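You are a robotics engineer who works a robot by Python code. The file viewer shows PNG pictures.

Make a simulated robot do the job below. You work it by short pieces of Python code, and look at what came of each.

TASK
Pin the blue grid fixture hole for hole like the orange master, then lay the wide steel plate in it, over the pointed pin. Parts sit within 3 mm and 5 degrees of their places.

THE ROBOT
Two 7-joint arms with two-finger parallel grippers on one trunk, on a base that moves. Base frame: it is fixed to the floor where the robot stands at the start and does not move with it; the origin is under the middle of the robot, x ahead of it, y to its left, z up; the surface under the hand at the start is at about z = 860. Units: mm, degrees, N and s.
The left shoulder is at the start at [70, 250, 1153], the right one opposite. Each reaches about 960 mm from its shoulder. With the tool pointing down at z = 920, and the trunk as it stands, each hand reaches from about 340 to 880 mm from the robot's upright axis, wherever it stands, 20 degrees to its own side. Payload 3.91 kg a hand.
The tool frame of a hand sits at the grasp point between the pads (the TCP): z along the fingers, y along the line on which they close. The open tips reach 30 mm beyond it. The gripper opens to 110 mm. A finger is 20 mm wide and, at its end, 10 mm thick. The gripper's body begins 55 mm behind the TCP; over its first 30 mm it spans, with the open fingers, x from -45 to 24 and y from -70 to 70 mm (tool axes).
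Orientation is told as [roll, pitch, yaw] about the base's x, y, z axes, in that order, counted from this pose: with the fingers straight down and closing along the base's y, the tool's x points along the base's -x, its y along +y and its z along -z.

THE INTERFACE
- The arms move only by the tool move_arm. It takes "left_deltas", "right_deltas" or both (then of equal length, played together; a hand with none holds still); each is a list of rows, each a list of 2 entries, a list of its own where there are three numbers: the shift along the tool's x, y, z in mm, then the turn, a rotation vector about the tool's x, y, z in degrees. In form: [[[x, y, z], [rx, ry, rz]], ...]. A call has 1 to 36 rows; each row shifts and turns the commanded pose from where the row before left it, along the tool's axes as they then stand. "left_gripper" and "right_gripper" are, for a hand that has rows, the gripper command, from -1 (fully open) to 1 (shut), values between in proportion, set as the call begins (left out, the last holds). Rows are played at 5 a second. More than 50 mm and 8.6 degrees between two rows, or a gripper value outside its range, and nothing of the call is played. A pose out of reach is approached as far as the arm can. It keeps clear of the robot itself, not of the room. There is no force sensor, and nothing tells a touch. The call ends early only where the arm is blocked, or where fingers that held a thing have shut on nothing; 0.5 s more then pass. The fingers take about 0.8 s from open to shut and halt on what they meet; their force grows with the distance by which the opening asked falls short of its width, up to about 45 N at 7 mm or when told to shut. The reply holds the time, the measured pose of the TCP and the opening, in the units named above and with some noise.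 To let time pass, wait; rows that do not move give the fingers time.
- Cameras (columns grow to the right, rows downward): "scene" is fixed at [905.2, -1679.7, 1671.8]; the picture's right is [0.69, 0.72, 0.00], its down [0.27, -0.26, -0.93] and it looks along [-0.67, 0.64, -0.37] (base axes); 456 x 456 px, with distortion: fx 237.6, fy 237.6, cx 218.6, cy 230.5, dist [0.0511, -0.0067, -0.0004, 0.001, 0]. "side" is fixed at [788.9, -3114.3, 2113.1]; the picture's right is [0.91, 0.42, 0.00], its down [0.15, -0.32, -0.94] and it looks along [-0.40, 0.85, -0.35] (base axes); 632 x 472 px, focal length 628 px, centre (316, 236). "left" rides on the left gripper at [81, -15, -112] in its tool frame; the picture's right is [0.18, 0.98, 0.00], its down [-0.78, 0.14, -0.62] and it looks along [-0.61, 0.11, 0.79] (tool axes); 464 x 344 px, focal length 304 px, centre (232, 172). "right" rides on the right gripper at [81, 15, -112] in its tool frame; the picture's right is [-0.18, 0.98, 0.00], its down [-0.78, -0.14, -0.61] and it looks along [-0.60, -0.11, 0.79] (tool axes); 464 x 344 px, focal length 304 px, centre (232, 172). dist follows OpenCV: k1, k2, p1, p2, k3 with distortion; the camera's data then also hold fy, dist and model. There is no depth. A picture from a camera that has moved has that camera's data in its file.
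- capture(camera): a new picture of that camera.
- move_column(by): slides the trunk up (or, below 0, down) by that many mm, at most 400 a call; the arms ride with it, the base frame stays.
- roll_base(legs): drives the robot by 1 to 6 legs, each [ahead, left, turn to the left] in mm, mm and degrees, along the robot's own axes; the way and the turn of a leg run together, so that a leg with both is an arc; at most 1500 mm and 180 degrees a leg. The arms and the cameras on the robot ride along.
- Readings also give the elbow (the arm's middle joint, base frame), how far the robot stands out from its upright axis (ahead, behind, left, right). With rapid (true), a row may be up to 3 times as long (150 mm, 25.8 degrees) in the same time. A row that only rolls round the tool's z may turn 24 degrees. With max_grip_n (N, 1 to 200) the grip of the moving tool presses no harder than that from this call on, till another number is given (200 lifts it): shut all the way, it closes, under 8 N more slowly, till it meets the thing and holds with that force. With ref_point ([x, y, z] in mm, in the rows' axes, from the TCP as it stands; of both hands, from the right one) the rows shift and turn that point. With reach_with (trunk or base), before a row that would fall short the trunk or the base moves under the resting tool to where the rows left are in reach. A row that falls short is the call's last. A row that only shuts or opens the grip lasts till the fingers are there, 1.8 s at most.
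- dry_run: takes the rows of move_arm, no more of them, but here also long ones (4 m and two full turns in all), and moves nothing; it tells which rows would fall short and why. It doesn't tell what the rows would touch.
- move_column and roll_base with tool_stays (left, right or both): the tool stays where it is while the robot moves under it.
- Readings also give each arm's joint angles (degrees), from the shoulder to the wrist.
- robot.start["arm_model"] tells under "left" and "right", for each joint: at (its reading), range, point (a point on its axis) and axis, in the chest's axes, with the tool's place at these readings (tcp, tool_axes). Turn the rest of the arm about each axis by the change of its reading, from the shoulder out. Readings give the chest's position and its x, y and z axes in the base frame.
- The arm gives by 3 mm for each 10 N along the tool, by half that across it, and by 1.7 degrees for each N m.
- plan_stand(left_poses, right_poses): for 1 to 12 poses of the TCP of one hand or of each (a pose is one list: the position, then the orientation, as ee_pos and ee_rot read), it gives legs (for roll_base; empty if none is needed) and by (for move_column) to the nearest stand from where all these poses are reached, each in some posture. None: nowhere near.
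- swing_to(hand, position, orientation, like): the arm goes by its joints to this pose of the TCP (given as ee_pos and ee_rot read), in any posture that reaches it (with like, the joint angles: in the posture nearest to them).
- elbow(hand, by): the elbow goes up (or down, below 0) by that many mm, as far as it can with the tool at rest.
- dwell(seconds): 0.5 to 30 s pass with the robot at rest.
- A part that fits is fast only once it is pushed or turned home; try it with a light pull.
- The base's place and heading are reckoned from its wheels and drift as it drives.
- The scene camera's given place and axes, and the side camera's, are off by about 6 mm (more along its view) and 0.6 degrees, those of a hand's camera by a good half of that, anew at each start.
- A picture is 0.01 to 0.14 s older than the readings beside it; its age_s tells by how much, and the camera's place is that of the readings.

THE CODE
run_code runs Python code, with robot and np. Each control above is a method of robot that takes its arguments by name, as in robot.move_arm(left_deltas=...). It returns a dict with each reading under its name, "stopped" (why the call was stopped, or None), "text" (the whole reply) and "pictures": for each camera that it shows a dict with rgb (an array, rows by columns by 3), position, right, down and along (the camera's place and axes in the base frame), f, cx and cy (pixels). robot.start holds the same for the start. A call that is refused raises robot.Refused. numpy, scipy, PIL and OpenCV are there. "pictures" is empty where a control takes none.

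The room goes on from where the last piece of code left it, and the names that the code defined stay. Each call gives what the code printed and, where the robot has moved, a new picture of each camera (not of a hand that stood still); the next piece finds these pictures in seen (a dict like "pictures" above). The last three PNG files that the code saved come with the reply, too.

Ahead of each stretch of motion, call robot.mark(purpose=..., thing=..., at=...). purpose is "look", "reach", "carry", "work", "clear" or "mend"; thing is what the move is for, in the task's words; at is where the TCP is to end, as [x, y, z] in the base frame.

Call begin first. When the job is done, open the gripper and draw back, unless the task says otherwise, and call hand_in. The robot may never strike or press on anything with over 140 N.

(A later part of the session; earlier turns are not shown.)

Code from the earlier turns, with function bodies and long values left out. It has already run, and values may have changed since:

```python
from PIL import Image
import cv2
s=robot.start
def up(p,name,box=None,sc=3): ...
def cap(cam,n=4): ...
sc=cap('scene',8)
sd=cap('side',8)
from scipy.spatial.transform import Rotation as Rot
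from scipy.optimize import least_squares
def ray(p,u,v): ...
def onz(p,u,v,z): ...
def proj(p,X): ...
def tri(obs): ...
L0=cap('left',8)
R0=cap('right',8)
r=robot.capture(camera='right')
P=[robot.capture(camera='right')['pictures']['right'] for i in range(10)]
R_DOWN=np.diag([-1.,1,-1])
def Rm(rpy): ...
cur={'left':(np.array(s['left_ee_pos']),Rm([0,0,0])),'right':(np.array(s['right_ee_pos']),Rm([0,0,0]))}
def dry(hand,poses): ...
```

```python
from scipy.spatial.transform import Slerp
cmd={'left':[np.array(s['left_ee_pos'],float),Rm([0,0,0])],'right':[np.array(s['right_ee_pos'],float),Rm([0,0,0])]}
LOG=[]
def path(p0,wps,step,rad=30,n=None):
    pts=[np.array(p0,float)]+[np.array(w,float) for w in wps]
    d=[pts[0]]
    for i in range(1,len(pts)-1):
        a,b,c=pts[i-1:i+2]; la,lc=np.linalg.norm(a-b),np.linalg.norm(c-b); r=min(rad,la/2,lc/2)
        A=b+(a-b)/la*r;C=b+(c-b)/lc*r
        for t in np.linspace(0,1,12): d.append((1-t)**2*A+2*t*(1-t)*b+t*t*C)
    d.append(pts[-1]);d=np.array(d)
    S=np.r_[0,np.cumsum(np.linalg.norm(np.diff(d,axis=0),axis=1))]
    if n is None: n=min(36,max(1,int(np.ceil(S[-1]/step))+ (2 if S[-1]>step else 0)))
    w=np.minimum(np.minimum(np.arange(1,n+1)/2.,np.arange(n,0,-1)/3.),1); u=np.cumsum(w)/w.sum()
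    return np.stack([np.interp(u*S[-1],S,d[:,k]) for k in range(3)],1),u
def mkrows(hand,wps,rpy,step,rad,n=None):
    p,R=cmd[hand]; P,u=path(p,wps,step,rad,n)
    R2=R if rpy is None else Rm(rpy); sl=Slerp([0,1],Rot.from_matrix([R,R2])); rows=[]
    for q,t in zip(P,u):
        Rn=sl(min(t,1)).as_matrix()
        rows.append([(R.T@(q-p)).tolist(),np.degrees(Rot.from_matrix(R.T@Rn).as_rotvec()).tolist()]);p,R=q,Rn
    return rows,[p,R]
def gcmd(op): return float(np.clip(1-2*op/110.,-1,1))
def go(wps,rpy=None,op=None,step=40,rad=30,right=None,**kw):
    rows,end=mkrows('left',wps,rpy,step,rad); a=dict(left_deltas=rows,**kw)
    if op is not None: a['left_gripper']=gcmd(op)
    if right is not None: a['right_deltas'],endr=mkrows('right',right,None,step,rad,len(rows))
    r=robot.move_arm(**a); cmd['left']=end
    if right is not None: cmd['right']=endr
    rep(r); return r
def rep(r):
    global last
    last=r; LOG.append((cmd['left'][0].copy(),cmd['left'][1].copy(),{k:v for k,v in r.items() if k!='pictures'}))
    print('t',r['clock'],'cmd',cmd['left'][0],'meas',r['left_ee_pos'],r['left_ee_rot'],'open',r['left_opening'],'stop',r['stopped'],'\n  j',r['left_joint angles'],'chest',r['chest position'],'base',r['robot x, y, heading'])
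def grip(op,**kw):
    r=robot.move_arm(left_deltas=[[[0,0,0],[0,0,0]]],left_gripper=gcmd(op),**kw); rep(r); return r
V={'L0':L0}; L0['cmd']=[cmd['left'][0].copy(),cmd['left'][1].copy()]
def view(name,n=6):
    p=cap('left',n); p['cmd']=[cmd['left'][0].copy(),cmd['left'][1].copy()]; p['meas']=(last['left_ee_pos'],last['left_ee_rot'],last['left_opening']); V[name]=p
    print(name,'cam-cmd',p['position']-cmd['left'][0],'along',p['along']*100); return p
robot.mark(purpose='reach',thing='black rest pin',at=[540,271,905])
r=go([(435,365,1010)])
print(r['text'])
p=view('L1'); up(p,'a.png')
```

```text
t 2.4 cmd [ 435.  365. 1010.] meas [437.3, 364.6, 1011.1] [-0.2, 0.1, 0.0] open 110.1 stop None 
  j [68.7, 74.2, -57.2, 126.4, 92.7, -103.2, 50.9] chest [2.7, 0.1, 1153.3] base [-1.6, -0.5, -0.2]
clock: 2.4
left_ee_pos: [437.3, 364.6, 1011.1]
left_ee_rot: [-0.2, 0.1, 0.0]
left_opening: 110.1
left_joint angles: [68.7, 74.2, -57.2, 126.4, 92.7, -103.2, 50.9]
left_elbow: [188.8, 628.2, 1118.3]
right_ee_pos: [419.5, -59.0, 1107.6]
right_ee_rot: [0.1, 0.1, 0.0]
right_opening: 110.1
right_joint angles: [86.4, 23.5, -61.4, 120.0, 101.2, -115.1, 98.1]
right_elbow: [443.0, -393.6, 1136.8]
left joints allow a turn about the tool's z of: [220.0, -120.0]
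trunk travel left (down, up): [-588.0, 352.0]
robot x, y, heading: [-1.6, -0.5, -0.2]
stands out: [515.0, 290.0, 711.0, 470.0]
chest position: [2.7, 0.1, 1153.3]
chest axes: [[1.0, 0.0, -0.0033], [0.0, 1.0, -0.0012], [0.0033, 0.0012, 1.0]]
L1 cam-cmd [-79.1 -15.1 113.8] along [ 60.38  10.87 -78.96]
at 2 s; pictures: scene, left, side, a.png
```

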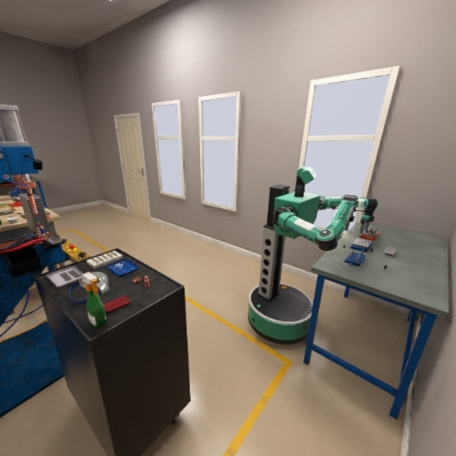

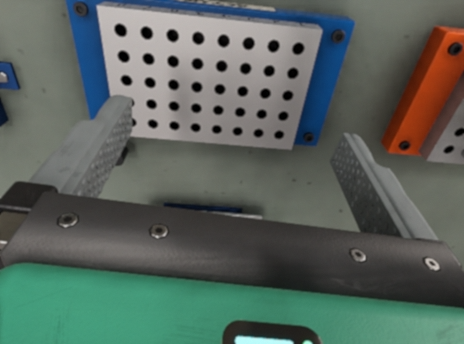

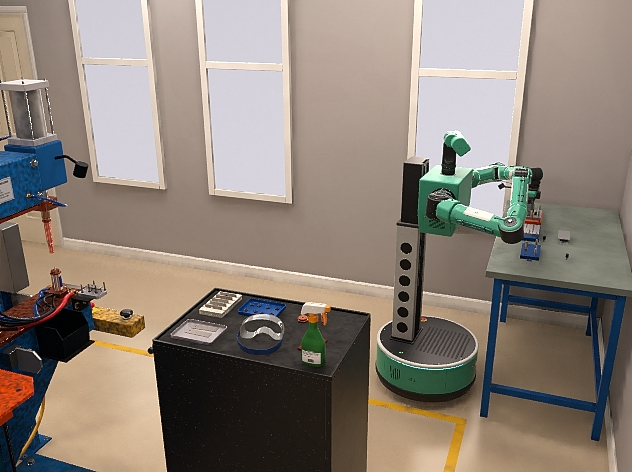

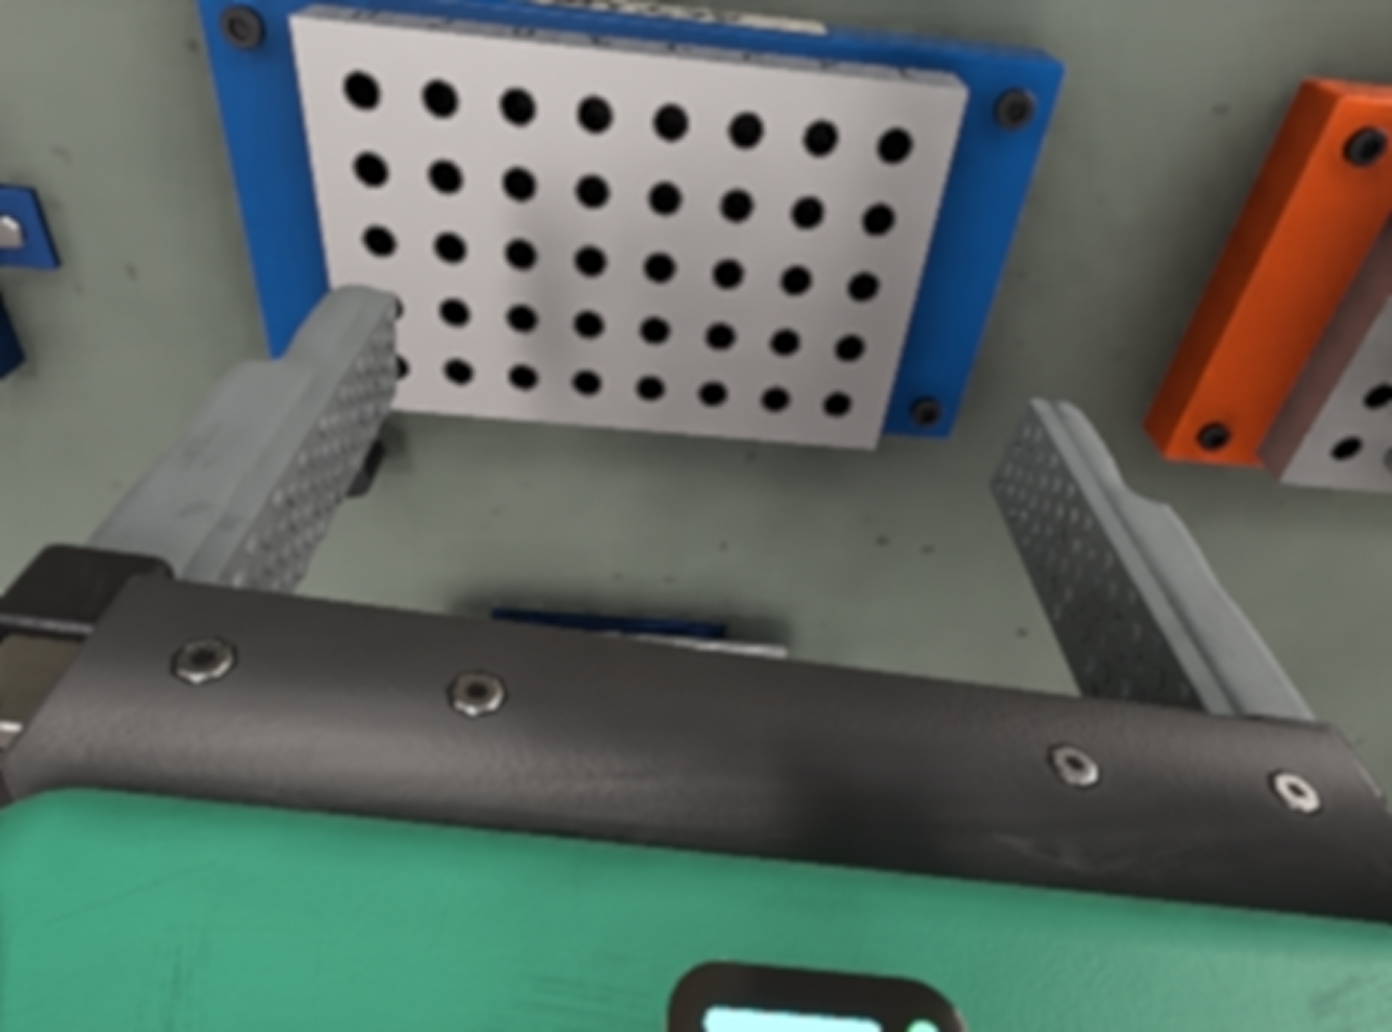

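```python
from scipy import ndimage as ndi
def gray(p): return p['rgb'].astype(float).mean(2)
def sample(img,uv,order=3): return ndi.map_coordinates(img,[uv[...,1],uv[...,0]],order=order,mode='nearest')
def hole(p,X,r0=4.4,G=None):
    # subpixel rim fit on plane z=X[2]; returns pixel of centre, radius, rms
    G=gray(p) if G is None else G
    X=np.array(X,float); th=np.linspace(0,2*np.pi,36,endpoint=False); rr=np.linspace(0,r0+3.5,40)
    D=np.stack([np.cos(th),np.sin(th),0*th],1)
    for it in range(3):
        uv=proj(p,X+D[:,None]*rr[None,:,None])
        if uv.min()<0 or uv[...,0].max()>463 or uv[...,1].max()>343: return None
        I=sample(G,uv,1); lo=np.median(I[:,:8]); hi=np.median(I[:,-3:])
        if hi-lo<25: return None
        t=(hi+lo)/2; E=[]
        for k in range(36):
            j=np.argmax(I[k]>t)
            if j>0: E.append(D[k,:2]*np.interp(t,I[k,j-1:j+1],rr[j-1:j+1]))
        if len(E)<(18 if it==0 else 35): return None
        E=np.array(E); c=np.linalg.lstsq(np.c_[2*E,np.ones(len(E))],(E**2).sum(1),rcond=None)[0]
        rad=np.sqrt(c[2]+c[0]**2+c[1]**2); rms=np.std(np.linalg.norm(E-c[:2],axis=1)); X[:2]+=c[:2]
    if np.std(I[:,-1])>0.15*(hi-lo): return None
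    return proj(p,X),rad,rms
def gridpt(g,r,c):
    x,y,z,a,pt=g; a=np.radians(a); u,v=(r-2)*pt,(c-3.5)*pt
    return np.array([x+u*np.cos(a)-v*np.sin(a),y+u*np.sin(a)+v*np.cos(a),z])
def detect(p,g,skip=()):
    G=gray(p);o={}
    for r in range(5):
        for c in range(8):
            if (r,c) in skip: continue
            h=hole(p,gridpt(g,r,c),G=G)
            if h is not None and h[2]<0.2 and 3.5<h[1]<5.5: o[(r,c)]=h
    return o
X1,e=tri([(L0,528/3,248/3),(V['L1'],837/3,404/3)]);X2,e2=tri([(L0,151/3,60/3),(V['L1'],371/3,169/3)]);print(X1,e,X2,e2,np.linalg.norm(X1-X2)/np.hypot(3,7))
g=np.array([0,0,(X1[2]+X2[2])/2,4.7,18.]); g[:2]=((X1-gridpt(g,4,7))+(X2-gridpt(g,1,0)))[:2]/2; print(g)
gm=g.copy(); gm[:2]+=(onz(L0,975/3,90/3,g[2])-gridpt(g,0,0))[:2]
for k in V:
    V[k]['H']=detect(V[k],g); print(k,len(V[k]['H']),np.mean([h[1] for h in V[k]['H'].values()]),np.mean([h[2] for h in V[k]['H'].values()]))
L0['HM']=detect(L0,gm);print(len(L0['HM']))
def pert(p,d):
    q=dict(p);R=Rot.from_rotvec(np.radians(d[3:6])).as_matrix(); q['position']=p['position']+d[:3]
    for k in ['right','down','along']: q[k]=R@p[k]
    return q
def pnp(p,g,H):
    X=np.array([gridpt(g,*k) for k in H]);U=np.array([h[0] for h in H.values()])
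    o=least_squares(lambda d:(proj(pert(p,d),X)-U).ravel(),np.zeros(6)); return o.x,np.sqrt(np.mean(o.fun**2))
for k in V: print(k,pnp(V[k],g,V[k]['H']))
print(pnp(L0,gm,L0['HM']))
```

```text
[482.42 413.85 896.16] [np.float64(0.021200914385563183), np.float64(0.02120091438569092)] [440.13 283.06 893.19] [np.float64(0.16378363043824354), np.float64(0.1637836304383337)] 18.05279669822146
[452.31 347.72 894.67   4.7   18.  ]
L0 34 3.6029623828353015 0.06592494174580615
L1 38 3.929218322878782 0.04516098975400901
24
L0 (array([ 2.05, -0.46,  1.65,  0.09,  0.43,  0.08]), np.float64(0.0333893081155306))
L1 (array([ 1.36, -0.32, -0.74,  0.05,  0.19, -0.01]), np.float64(0.044666326915487595))
(array([ 0.9 ,  0.77,  1.15, -0.06,  0.15, -0.01]), np.float64(0.07777842860311414))
at 2 s; pictures: none, as the robot has not moved
```

```python
for gam in [1,1.5,2.2]:
    out=[]
    for k in V:
        G=(gray(V[k])/255)**gam*255
        hs=[hole(V[k],gridpt(g,*rc),G=G) for rc in V[k]['H']]; out.append(np.mean([h[1] for h in hs if h]))
    print(gam,out)
from scipy.spatial import ConvexHull
def cyl_outline(p,c,r,h,axis=(0,0,1),n=70,r2=None):
    ax=np.array(axis,float);ax/=np.linalg.norm(ax); e1=np.cross([0,1,0],ax);e1/=np.linalg.norm(e1);e2=np.cross(ax,e1)
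    th=np.linspace(0,2*np.pi,90,endpoint=False);D=np.cos(th)[:,None]*e1+np.sin(th)[:,None]*e2
    r2=r if r2 is None else r2
    uv=proj(p,np.r_[np.array(c)+D*r,np.array(c)+D*r2+ax*h]); return uv[ConvexHull(uv).vertices]
def resamp(poly,ds=1.0):
    P=np.r_[poly,poly[:1]];S=np.r_[0,np.cumsum(np.linalg.norm(np.diff(P,axis=0),axis=1))]
    t=np.arange(0,S[-1],ds);f=lambda t:np.stack([np.interp(t%S[-1],S,P[:,k]) for k in range(2)],1)
    T=f(t+.5)-f(t-.5);T/=np.linalg.norm(T,axis=1)[:,None]; return f(t),np.stack([T[:,1],-T[:,0]],1)
def sdist(poly,E):
    A=poly;B=np.roll(poly,-1,0);T=B-A;T/=np.linalg.norm(T,axis=1)[:,None];N=np.stack([T[:,1],-T[:,0]],1)
    return (E@N.T-(A*N).sum(1)).max(1)
def edges(p,P,N,w=2.5,gam=2.2,thr=2.0):
    im=(p['rgb']/255.)**gam*255; t=np.arange(-w,w+.01,.1); uv=P[:,None]+N[:,None]*t[None,:,None]
    I=np.stack([sample(im[...,k],uv) for k in range(3)],-1); I=ndi.gaussian_filter1d(I,4,axis=1,order=1,mode='nearest')*10
    Gd=np.linalg.norm(I,axis=2); j=Gd.argmax(1); ok=(j>3)&(j<len(t)-4)&(Gd.max(1)>thr)
    return (P+N*t[j][:,None])[ok]
def fitsil(ps,fn,x0,sel=None,its=(3,2.2,2),thr=2.0,prior=None):
    x=np.array(x0,float)
    for w in its:
        Es=[]
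        for p in ps:
            P,N=resamp(fn(p,x))
            if sel is not None: m=sel(p,P,N);P,N=P[m],N[m]
            Es.append(edges(p,P,N,w,thr=thr))
        o=least_squares(lambda x:np.concatenate([sdist(fn(p,x),E) for p,E in zip(ps,Es)]+([prior(x)] if prior else [])),x,loss='soft_l1',f_scale=.15,diff_step=1e-5);x=o.x
    return x,Es,np.median(np.abs(o.fun))
def show(p,name,polys=(),pts=(),box=None,sc=8,gam=1.0):
    if box is None:
        A=np.concatenate(list(polys)); box=(max(0,int(A[:,0].min()-25)),max(0,int(A[:,1].min()-25)),min(464,int(A[:,0].max()+25)),min(344,int(A[:,1].max()+25)))
    im=cv2.resize(((p['rgb'][box[1]:box[3],box[0]:box[2]]/255.)**gam*255).astype(np.uint8),None,fx=sc,fy=sc,interpolation=cv2.INTER_CUBIC)
    tr=lambda P:((np.array(P)-box[:2]+.5)*sc-.5).round().astype(np.int32)
    for P in polys: cv2.polylines(im,[tr(P)],True,(0,255,0),1)
    for P in pts:
        for q in tr(np.reshape(P,(-1,2))): cv2.circle(im,(int(q[0]),int(q[1])),2,(255,0,0),-1)
    if name: Image.fromarray(im).save(name)
    return im
pm=pert(L0,pnp(L0,gm,L0['HM'])[0]);polys=[];pts=[]
for rc,x0 in [((1,2),(8,18)),((3,2),(8,18)),((2,5),(8,18)),((2,7),(6,40)),((4,1),(6,40)),((4,6),(6,40)),((0,4),(6,40))]:
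    fn=lambda p,x:cyl_outline(p,gridpt(gm,*rc),x[0],x[1]); x,Es,e=fitsil([pm],fn,x0); print(rc,x,e);polys.append(fn(pm,x));pts+=Es
show(pm,'a.png',polys,pts,sc=7)
fn=lambda p,x:cyl_outline(p,[x[0],x[1],876],x[2],x[3]); x,Es,e=fitsil([L0],fn,[*onz(L0,59.5,102,885)[:2],8,18]);print(x,e)
show(L0,'b.png',[fn(L0,x)],Es);show(V['L1'],'c.png',[fn(V['L1'],x)])
```

```text
1 [np.float64(3.6029623828353015), np.float64(3.929218322878782)]
1.5 [np.float64(3.971821595605808), np.float64(4.192822282243171)]
2.2 [np.float64(4.283494138458188), np.float64(4.420227766806982)]
(1, 2) [ 7.24 17.64] 0.09393969795110024
(3, 2) [ 7.21 17.7 ] 0.098196050026786
(2, 5) [ 7.25 17.77] 0.10388406146762463
(2, 7) [ 5.73 36.72] 0.20172514458677426
(4, 1) [ 5.7  35.77] 0.38143895104730063
(4, 6) [ 4.95 37.76] 0.6981480613264637
(0, 4) [ 5.82 35.99] 0.26741881866382755
[537.73 272.61   7.32  16.87] 0.015091440710179427
at 2 s; pictures: a.png, b.png, c.png
```

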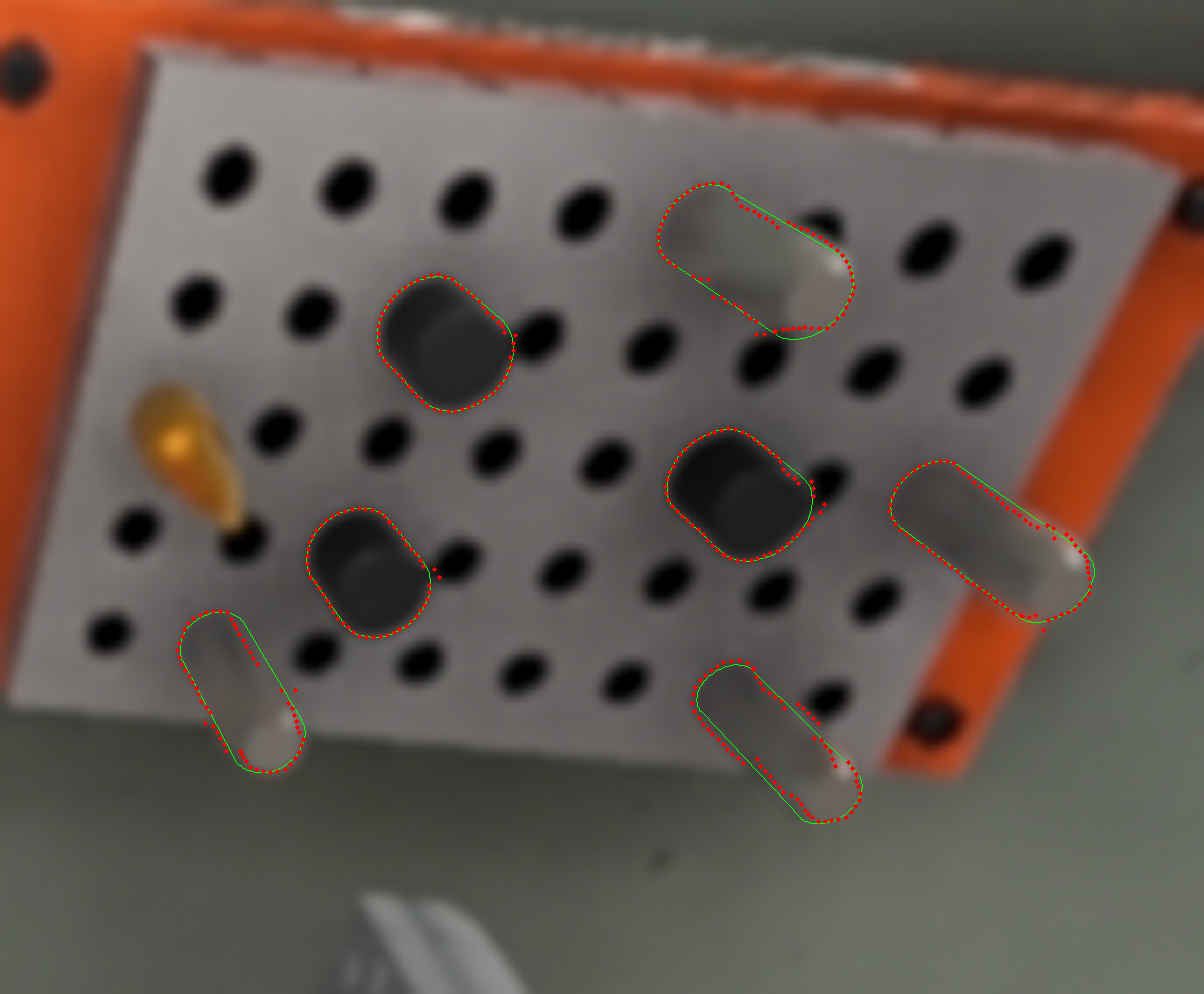

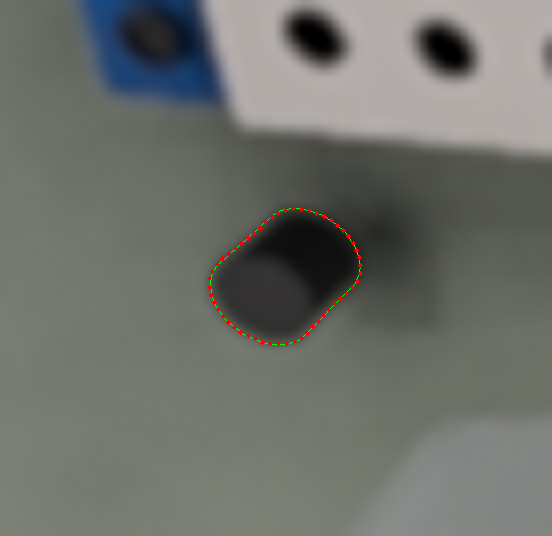

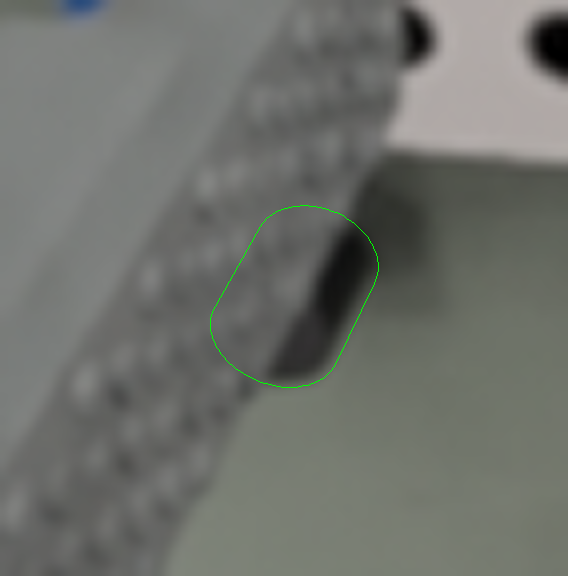

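```python
r=go([(536,272,950)],op=44)
p=view('L2'); up(p,'a.png')
```

```text
t 3.9 cmd [536. 272. 950.] meas [536.0, 272.6, 951.1] [0.0, 0.1, 0.0] open 44.2 stop None 
  j [68.8, 53.1, -64.7, 112.4, 81.1, -102.2, 55.6] chest [4.6, 0.8, 1153.4] base [-1.6, -0.5, -0.2]
L2 cam-cmd [-81.2 -15.2 113.8] along [ 60.4   10.98 -78.94]
at 4 s; pictures: scene, left, side, a.png
```

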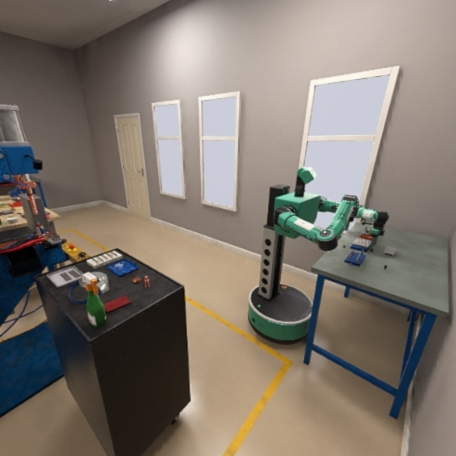

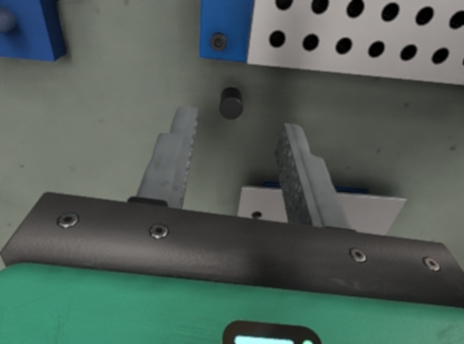

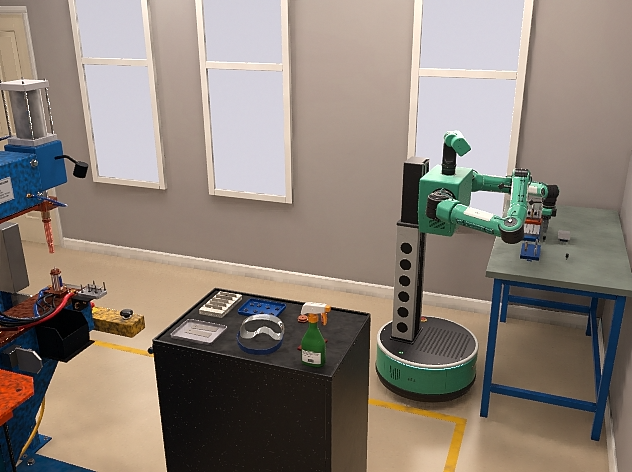

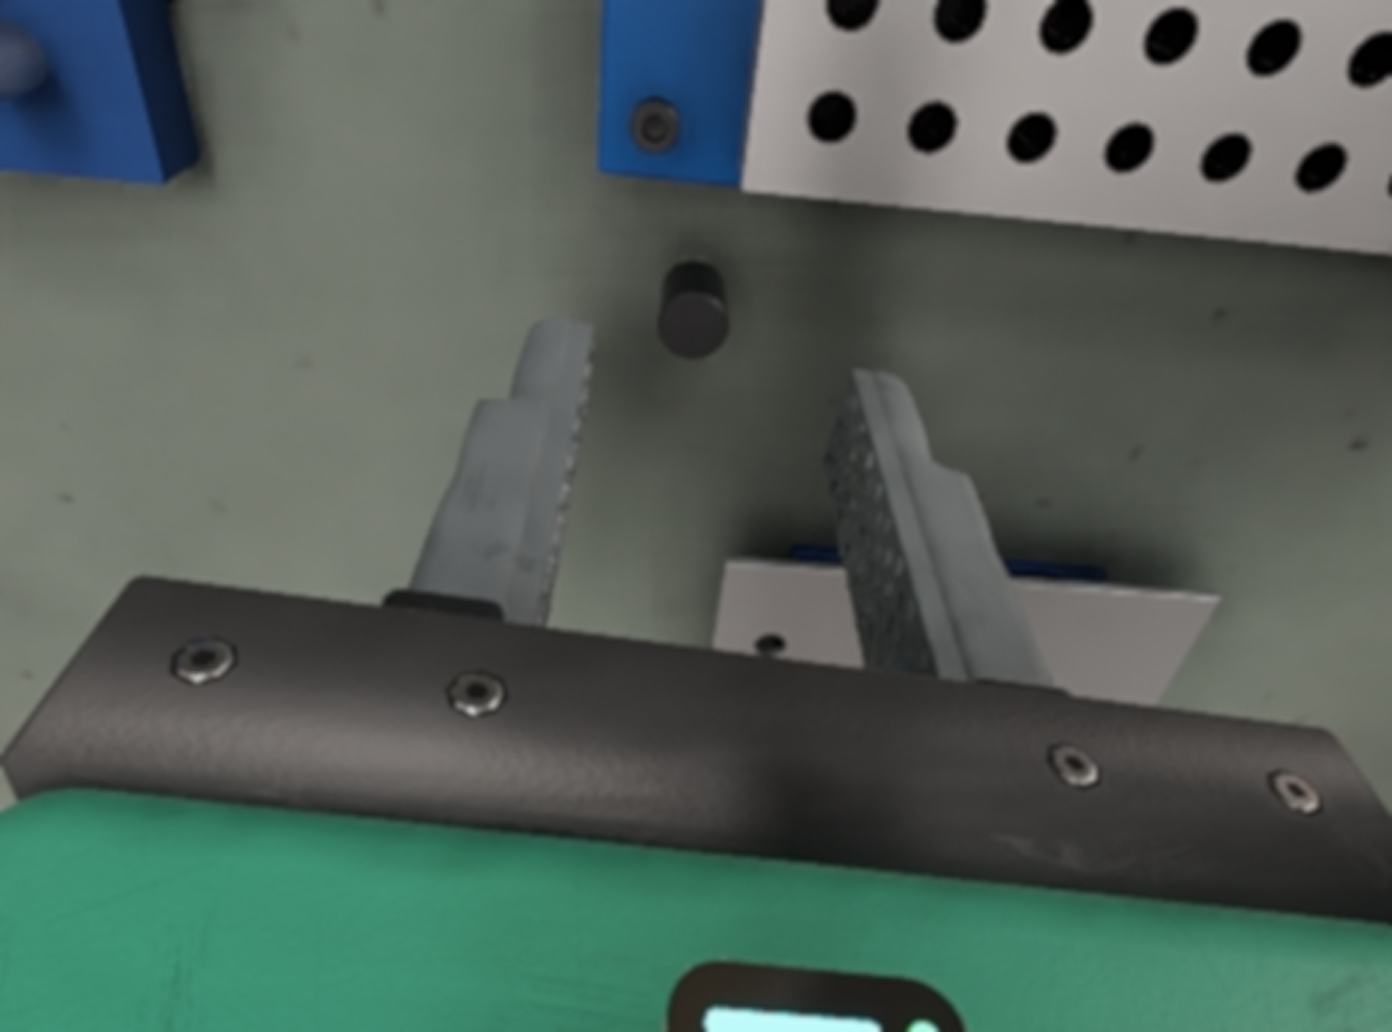

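```python
def gray(p): return ((p['rgb']/255.)**2.0).mean(2)*255
def redetect(p,g):
    H=detect(p,g)
    return H
for k in V: V[k]['H']=detect(V[k],g); print(k,len(V[k]['H']))
def bundle():
    global g,gm,crot,C
    ks=[k for k in V if len(V[k].get('H',{}))>=3]
    def cam(x,i): d=x[12+6*i:18+6*i].copy(); d[3:]+=x[5:8]; return pert(V[ks[i]],d)
    def res(x):
        o=[]
        for i,k in enumerate(ks):
            q=cam(x,i);H=V[k]['H']
            o.append((proj(q,np.array([gridpt(x[:5],*rc) for rc in H]))-np.array([h[0] for h in H.values()])).ravel()/.1)
            if 'HM' in V[k]:
                H=V[k]['HM'];o.append((proj(q,np.array([gridpt([x[8],x[9],x[2],x[10],x[4]],*rc) for rc in H]))-np.array([h[0] for h in H.values()])).ravel()/.15)
            o.append(x[12+6*i:18+6*i]/[.5,.5,.5,.07,.07,.07])
        o.append(x[5:8]/.5);o.append([x[11],(x[4]-18)/PSIG]);return np.concatenate(o)
    o=least_squares(res,np.r_[g,0,0,0,gm[0],gm[1],gm[3],0,np.zeros(6*len(ks))],loss='soft_l1',f_scale=2);x=o.x
    g=x[:5];crot=x[5:8];gm=np.array([x[8],x[9],x[2],x[10],x[4]])
    C={k:pert(V[k],np.r_[0,0,0,crot]) for k in V}
    for i,k in enumerate(ks): C[k]=cam(x,i); C[k]['d']=x[12+6*i:18+6*i]
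    print('g',g,'crot',crot,'gm',gm)
    for k in ks[-5:]: print('  ',k,len(V[k]['H']),C[k]['d'])
PSIG=1;bundle();PSIG=.01;bundle()
fn=lambda p,x:cyl_outline(p,x[:3],x[3],x[4])
X,e=tri([(C['L0'],59.5,102),(C['L2'],230.7,102.7)]);print(X,e)
x,Es,e=fitsil([C['L0'],C['L2']],fn,[X[0],X[1],X[2]-9,7.2,17.5]);print(x,e); K1=x
show(C['L2'],'a.png',[fn(C['L2'],x)],Es[1:],box=(160,70,320,170),gam=.7)
show(C['L1'],'b.png',box=(100,85,150,135),sc=16,gam=.7);show(C['L1'],'c.png',box=(320,120,370,170),sc=16,gam=.7)
```

```text
L0 35
L1 36
L2 5
g [450.94 347.78 894.92   4.63  17.97] crot [ 0.05  0.23 -0.05] gm [428.32 626.55 894.92   4.68  17.97]
   L0 35 [ 0.01 -0.08  0.59 -0.03  0.02  0.04]
   L1 36 [ 0.19 -0.13 -0.88 -0.   -0.02 -0.03]
   L2 5 [-0.2   0.21  0.15  0.04  0.01 -0.01]
g [451.06 347.76 894.52   4.63  18.  ] crot [ 0.05  0.23 -0.05] gm [428.41 626.98 894.52   4.68  18.  ]
   L0 35 [-0.05  0.05  0.73 -0.02  0.02  0.04]
   L1 36 [ 0.16 -0.13 -0.91 -0.   -0.02 -0.03]
   L2 5 [-0.1   0.08  0.08  0.03  0.01 -0.01]
[537.82 271.45 881.31] [np.float64(0.06127822369732949), np.float64(0.06127822369754155)]
[537.69 271.39 872.93   7.37  17.34] 0.1040735511986739
at 4 s; pictures: a.png, b.png, c.png
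```

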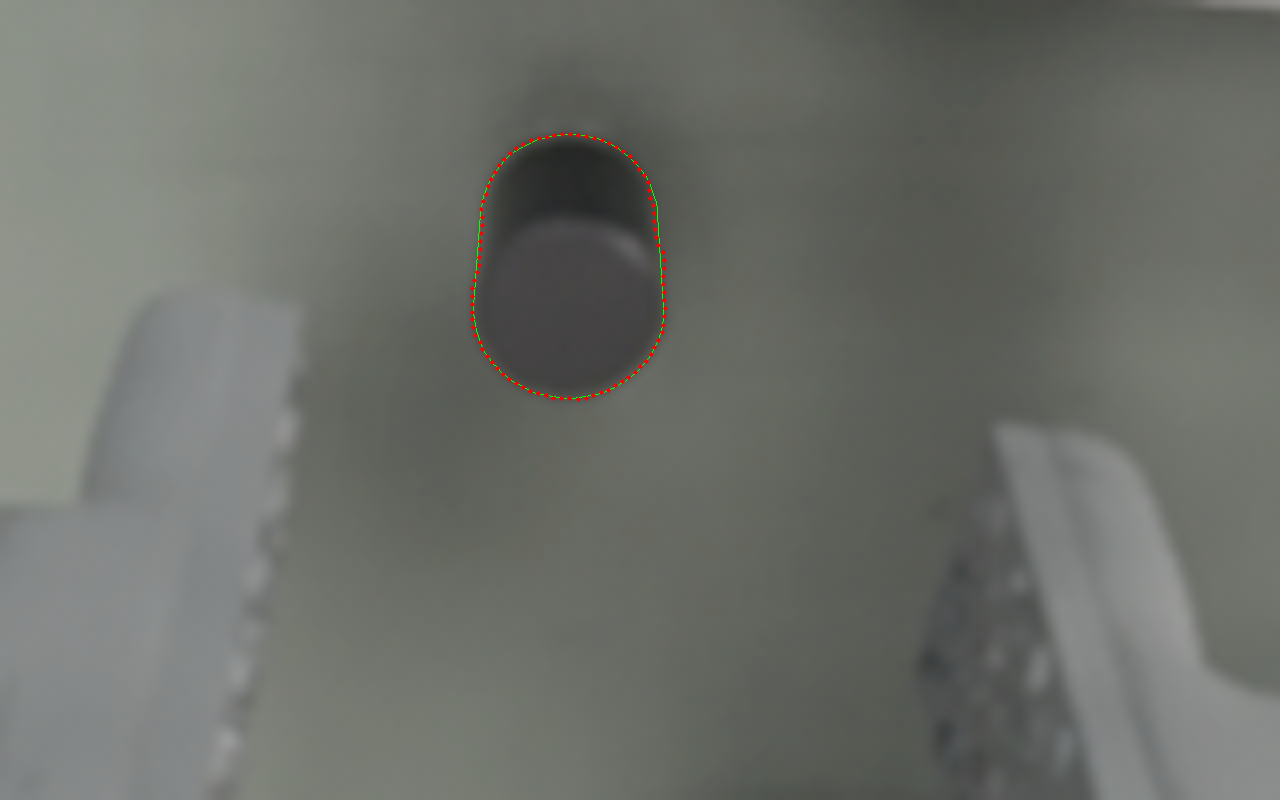

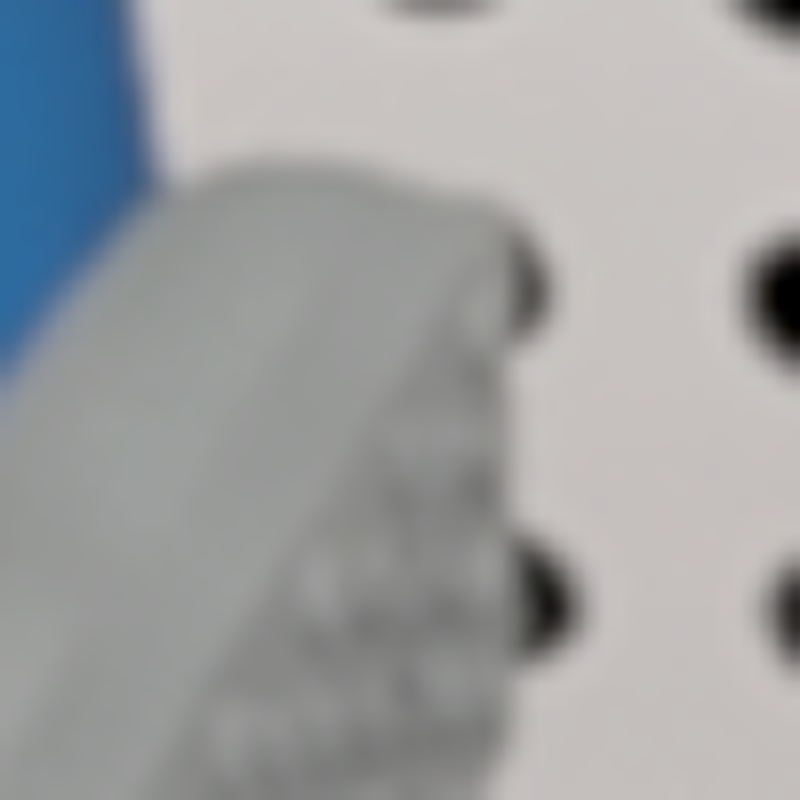

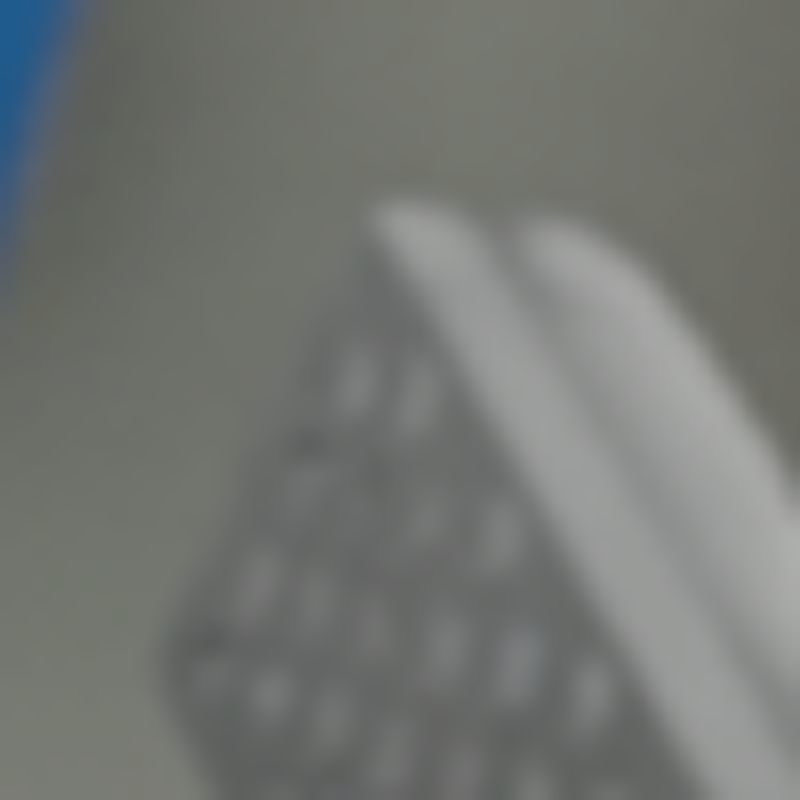

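```python
def fing(p,a,b,op):
    f=lambda X:np.r_[proj(p,X+[0,-op/2,0])-a,proj(p,X+[0,op/2,0])-b]
    o=least_squares(f,p['cmd'][0]+[-10,0,-30]); return o.x-p['position'],o.x-p['cmd'][0],o.fun
print(fing(C['L1'],np.array([100+515/16-.5,85+203/16-.5]),np.array([320+368/16-.5,120+200/16-.5]),110.1))
print(fing(C['L2'],np.array([160+304/8-.5,70+303/8-.5]),np.array([160+991/8-.5,70+422/8-.5]),44.2))
def ony(p,u,v,y):
    d=ray(p,u,v); return p['position']+d*(y-p['position'][1])/d[1]
p=C['L1'];print(ony(p,320+158/16-.5,120+670/16-.5,p['position'][1]+15+55)-p['position'])
# table height by specks
print(tri([(C['L0'],621/3-.5,386/3-.5),(C['L1'],882/3-.5,541/3-.5),(C['L2'],1358/3-.5,443/3-.5)]))
print(tri([(C['L0'],621/3-.5,386/3-.5),(C['L1'],882/3-.5,541/3-.5)]))
print(tri([(C['L0'],1004/6-.5,621/6-.5),(C['L2'],1220/3-.5,315/3-.5)]))
print(tri([(C['L0'],1096/6-.5,946/6-.5),(C['L2'],1220/3-.5,598/3-.5)]))
for uv in [(727,561),(1220,598),(769,644)]: print(onz(C['L2'],uv[0]/3-.5,uv[1]/3-.5,888))
```

```text
(array([  70.32,   17.42, -141.37]), array([ -8.62,   2.19, -28.48]), array([-0.  ,  0.01,  0.  , -0.01]))
(array([  68.93,   17.44, -139.02]), array([-12.37,   2.32, -25.14]), array([-0.07,  0.44,  0.07, -0.45]))
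[  86.46   70.   -136.04]
(array([555.43, 455.98, 857.93]), [np.float64(0.14167707559484427), np.float64(0.3251042655393032), np.float64(0.35737804567917564)])
(array([555.77, 456.06, 857.74]), [np.float64(0.16596468149180124), np.float64(0.16596468149155738)])
(array([527.04, 399.5 , 858.34]), [np.float64(0.16077390885761572), np.float64(0.16077390885770393)])
(array([596.03, 427.94, 879.9 ]), [np.float64(0.5098050817919535), np.float64(0.5098050817918103)])
[600.54 291.15 888.  ]
[590.42 420.66 888.  ]
[627.63 308.25 888.  ]
at 4 s; pictures: none, as the robot has not moved
```

```python
TIP=np.array([80.3,17.4,-141.4])
r=go([(538.6,269.1,904)],op=30,step=15)
p=view('L3'); q=pert(p,np.r_[0,0,0,crot])
fn=lambda p,x:cyl_outline(p,[x[0],x[1],872.9],x[2],x[3])
x,Es,e=fitsil([q],fn,[K1[0],K1[1],7.3,17.4]);print(x,e,'tip',q['position']+TIP)
show(q,'a.png',[fn(q,x)],Es,box=(170,70,320,180),gam=.7);
```

```text
t 5.6 cmd [538.6 269.1 904. ] meas [537.9, 269.7, 905.6] [-0.1, 0.1, 0.0] open 29.9 stop None 
  j [64.7, 52.5, -66.6, 111.4, 76.8, -98.0, 54.8] chest [4.5, 0.8, 1153.4] base [-1.6, -0.5, -0.2]
L3 cam-cmd [-82.8 -14.3 113.1] along [ 60.37  11.08 -78.94]
[536.68 273.57   7.39  16.95] 0.16345027419995972 tip [536.1 272.2 875.7]
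at 6 s; pictures: scene, left, side, a.png
```

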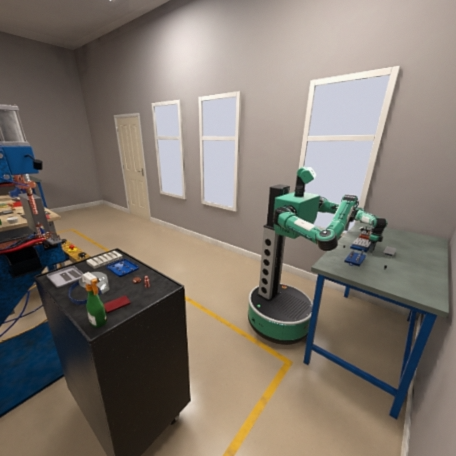

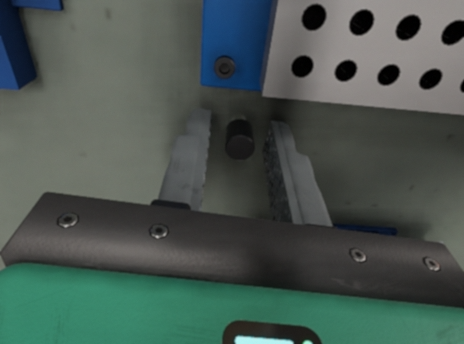

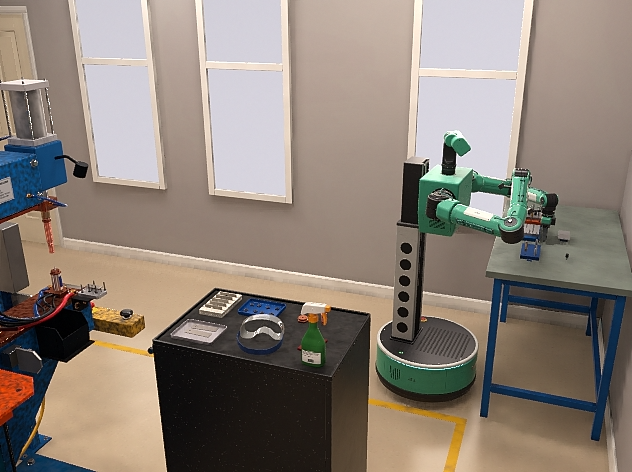

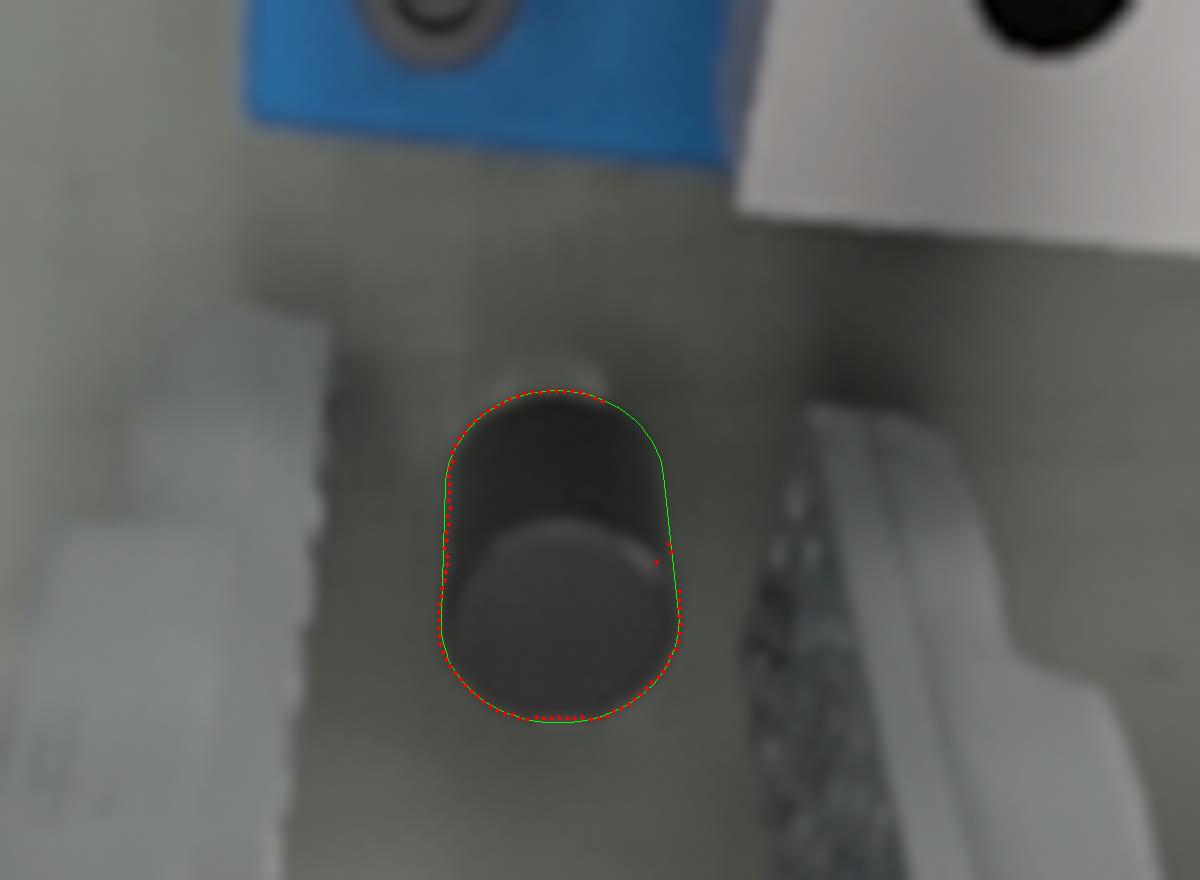

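```python
def reg(name,skip=()):
    p=V[name];q=pert(p,np.r_[0,0,0,crot]); p['H']=detect(q,g,skip)
    if len(p['H'])>=2:
        H=p['H'];X=np.array([gridpt(g,*k) for k in H]);U=np.array([h[0] for h in H.values()])
        d=least_squares(lambda d:np.r_[(proj(pert(q,d),X)-U).ravel()/.1,d/[1,1,1,.1,.1,.1]],np.zeros(6)).x
        p['H']=detect(pert(q,d),g,skip)
    bundle(); print('cam-cmd true',C[name]['position']-p['cmd'][0]); return C[name]
q=reg('L3')
for k in V: print(k,C[k]['position']-V[k]['cmd'][0])
x,Es,e=fitsil([q],fn,[K1[0],K1[1],7.3,17.4]);print(x,e,'tip',q['position']+TIP)
print(fing(q,np.array([170+333/8-.5,70+322/8-.5]),np.array([170+806/8-.5,70+402/8-.5]),29.9))
fn3=lambda p,x:cyl_outline(p,x[:3],x[3],x[4])
print(fitsil([C['L0'],C['L2'],q],fn3,K1)[::2])
```

```text
g [450.77 348.13 894.43   4.67  18.  ] crot [ 0.04  0.25 -0.03] gm [427.94 627.31 894.43   4.72  18.  ]
   L0 35 [-0.24  0.33  0.65 -0.02  0.02  0.06]
   L1 36 [-0.04  0.14 -0.99  0.01 -0.02 -0.01]
   L2 5 [-0.26  0.44 -0.    0.04  0.02  0.  ]
   L3 4 [ 0.63 -1.61  0.16 -0.02 -0.02 -0.06]
cam-cmd true [-82.17 -15.91 113.26]
L0 [-79.44 -13.67 111.55]
L1 [-79.14 -14.96 112.81]
L2 [-81.46 -14.76 113.8 ]
L3 [-82.17 -15.91 113.26]
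[537.42 271.87   7.41  16.91] 0.13937742811046405 tip [536.73 270.59 875.86]
(array([  67.72,   17.01, -136.75]), array([-14.45,   1.1 , -23.48]), array([-0.02,  0.13,  0.02, -0.14]))
(array([537.42, 271.85, 872.88,   7.4 ,  17.07]), np.float64(0.10514019256765295))
at 6 s; pictures: none, as the robot has not moved
```

```python
r=go([cmd['left'][0]+[0.6,1.2,0]])
r=grip(0,max_grip_n=30)
p=view('L4');q=reg('L4')
x,Es,e=fitsil([q],fn,[537.4,271.8,7.3,17.4]);print(x,e,'tip',q['position']+TIP)
show(q,'a.png',[fn(q,[537.42,271.87,7.41,16.91])],Es,box=(190,90,290,180),gam=.6,sc=10);
```

```text
t 6.1 cmd [539.2 270.3 904. ] meas [539.4, 270.2, 905.2] [-0.1, 0.1, 0.0] open 29.9 stop None 
  j [64.8, 52.5, -66.6, 111.1, 76.8, -98.0, 54.5] chest [4.5, 0.9, 1153.4] base [-1.6, -0.5, -0.2]
t 7.5 cmd [539.2 270.3 904. ] meas [539.8, 270.4, 905.2] [-0.1, 0.2, 0.0] open 13.3 stop None 
  j [64.8, 52.5, -66.5, 111.0, 76.9, -98.1, 54.5] chest [4.4, 0.8, 1153.4] base [-1.6, -0.5, -0.2]
L4 cam-cmd [-80.4 -15.3 114.5] along [ 60.3   11.05 -79.01]
g [450.8  348.35 894.68   4.74  17.99] crot [0.04 0.24 0.04] gm [427.63 627.47 894.68   4.79  17.99]
   L0 35 [-0.33  0.39  0.87 -0.02  0.03  0.07]
   L1 36 [-0.02  0.23 -0.77  0.02 -0.02  0.  ]
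   L2 5 [-0.15  0.64  0.18  0.05  0.01  0.01]
   L3 4 [ 0.76 -1.37  0.37 -0.02 -0.02 -0.06]
   L4 3 [-0.13 -0.34 -0.69 -0.03  0.01 -0.02]
cam-cmd true [-80.53 -15.64 113.81]
[536.62 272.93   6.73  19.06] 0.42071140774606874 tip [538.97 272.06 876.41]
at 8 s; pictures: scene, left, side, a.png
```

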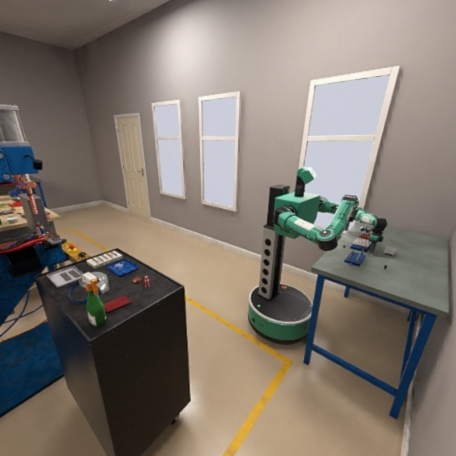

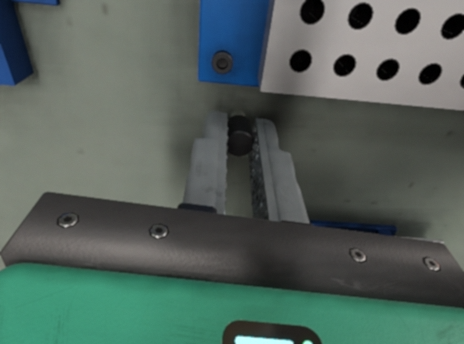

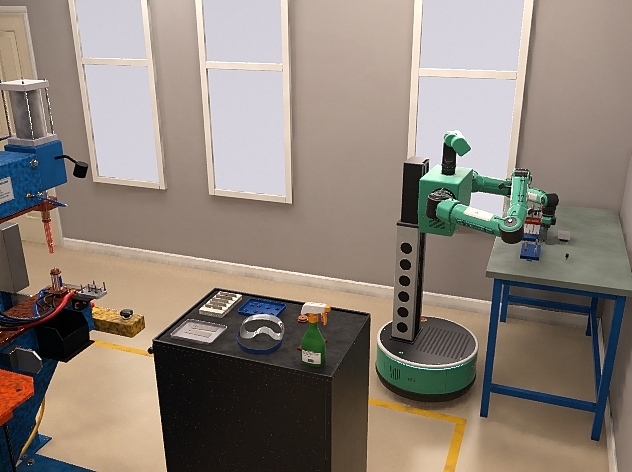

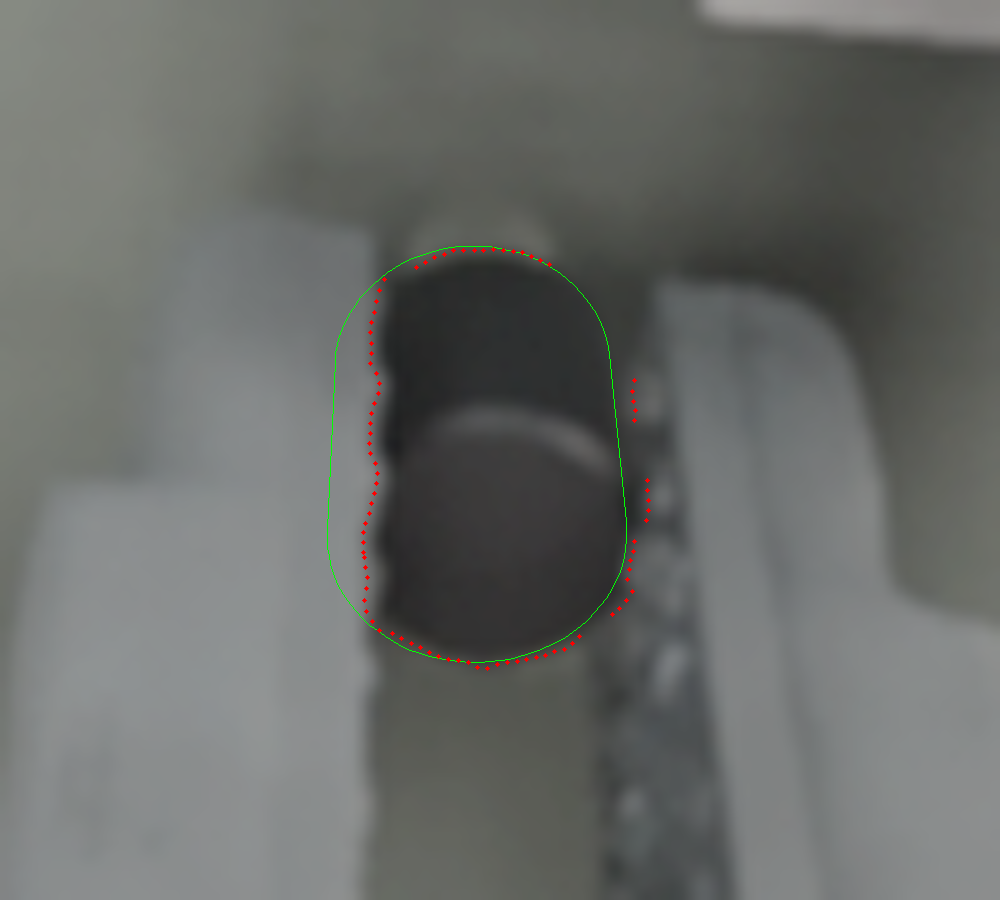

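```python
def camR(q): return np.stack([q['right'],q['down'],q['along']],1)
def tocam(q,X): return np.linalg.solve(camR(q),np.array(X,float)-q['position'])
def fromcam(q,c): return q['position']+camR(q)@c
hb=tocam(q,[537.6,272.2,873.1]); ht=tocam(q,[537.6,272.2,858.3])
T=gridpt(g,3,2); off=fromcam(q,ht)-q['position']; CO=np.array([-79.8,-15.2,113.2])
tgt=T+[0,0,5]-off-CO; print(T,tgt)
robot.mark(purpose='carry',thing='black rest pin',at=(tgt-[0,0,20]).tolist())
c=cmd['left'][0]
r=go([(c[0],c[1],962),(tgt[0],tgt[1],962),tgt],step=25,rad=20)
p=view('L5');q=reg('L5')
B=fromcam(q,hb);E=fromcam(q,ht);print(B,E,gridpt(g,3,2))
def circ(q,X,r): 
    th=np.linspace(0,2*np.pi,60);return proj(q,np.array(X)+r*np.stack([np.cos(th),np.sin(th),0*th],1))
show(q,'a.png',[cyl_outline(q,B,7.4,17),circ(q,E,4),circ(q,gridpt(g,3,2),4.5)],box=(190,80,290,170),gam=.6,sc=10);
```

```text
[470.96 322.94 894.68] [471.84 320.59 945.99]
t 9.5 cmd [471.84 320.59 945.99] meas [471.5, 319.3, 946.3] [-0.1, 0.2, 0.0] open 13.3 stop None 
  j [65.3, 65.2, -63.3, 122.8, 83.6, -98.9, 54.8] chest [4.1, 1.2, 1152.3] base [-1.6, -0.5, -0.2]
L5 cam-cmd [-80.44 -16.59 113.71] along [ 60.22  11.07 -79.06]
g [450.76 348.24 894.87   4.75  17.99] crot [0.03 0.26 0.04] gm [427.55 627.35 894.87   4.79  17.99]
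   L1 36 [-0.04  0.16 -0.57  0.02 -0.03 -0.  ]
   L2 5 [-0.14  0.56  0.37  0.06  0.01  0.01]
   L3 4 [ 0.76 -1.45  0.57 -0.01 -0.02 -0.06]
   L4 3 [-0.13 -0.42 -0.5  -0.03  0.01 -0.02]
   L5 22 [ 0.02  0.28 -0.81 -0.03  0.02  0.01]
cam-cmd true [-80.41 -16.32 112.9 ]
[470.15 321.89 914.09] [470.12 321.9  899.29] [470.92 322.83 894.87]
at 10 s; pictures: scene, left, side, a.png
```

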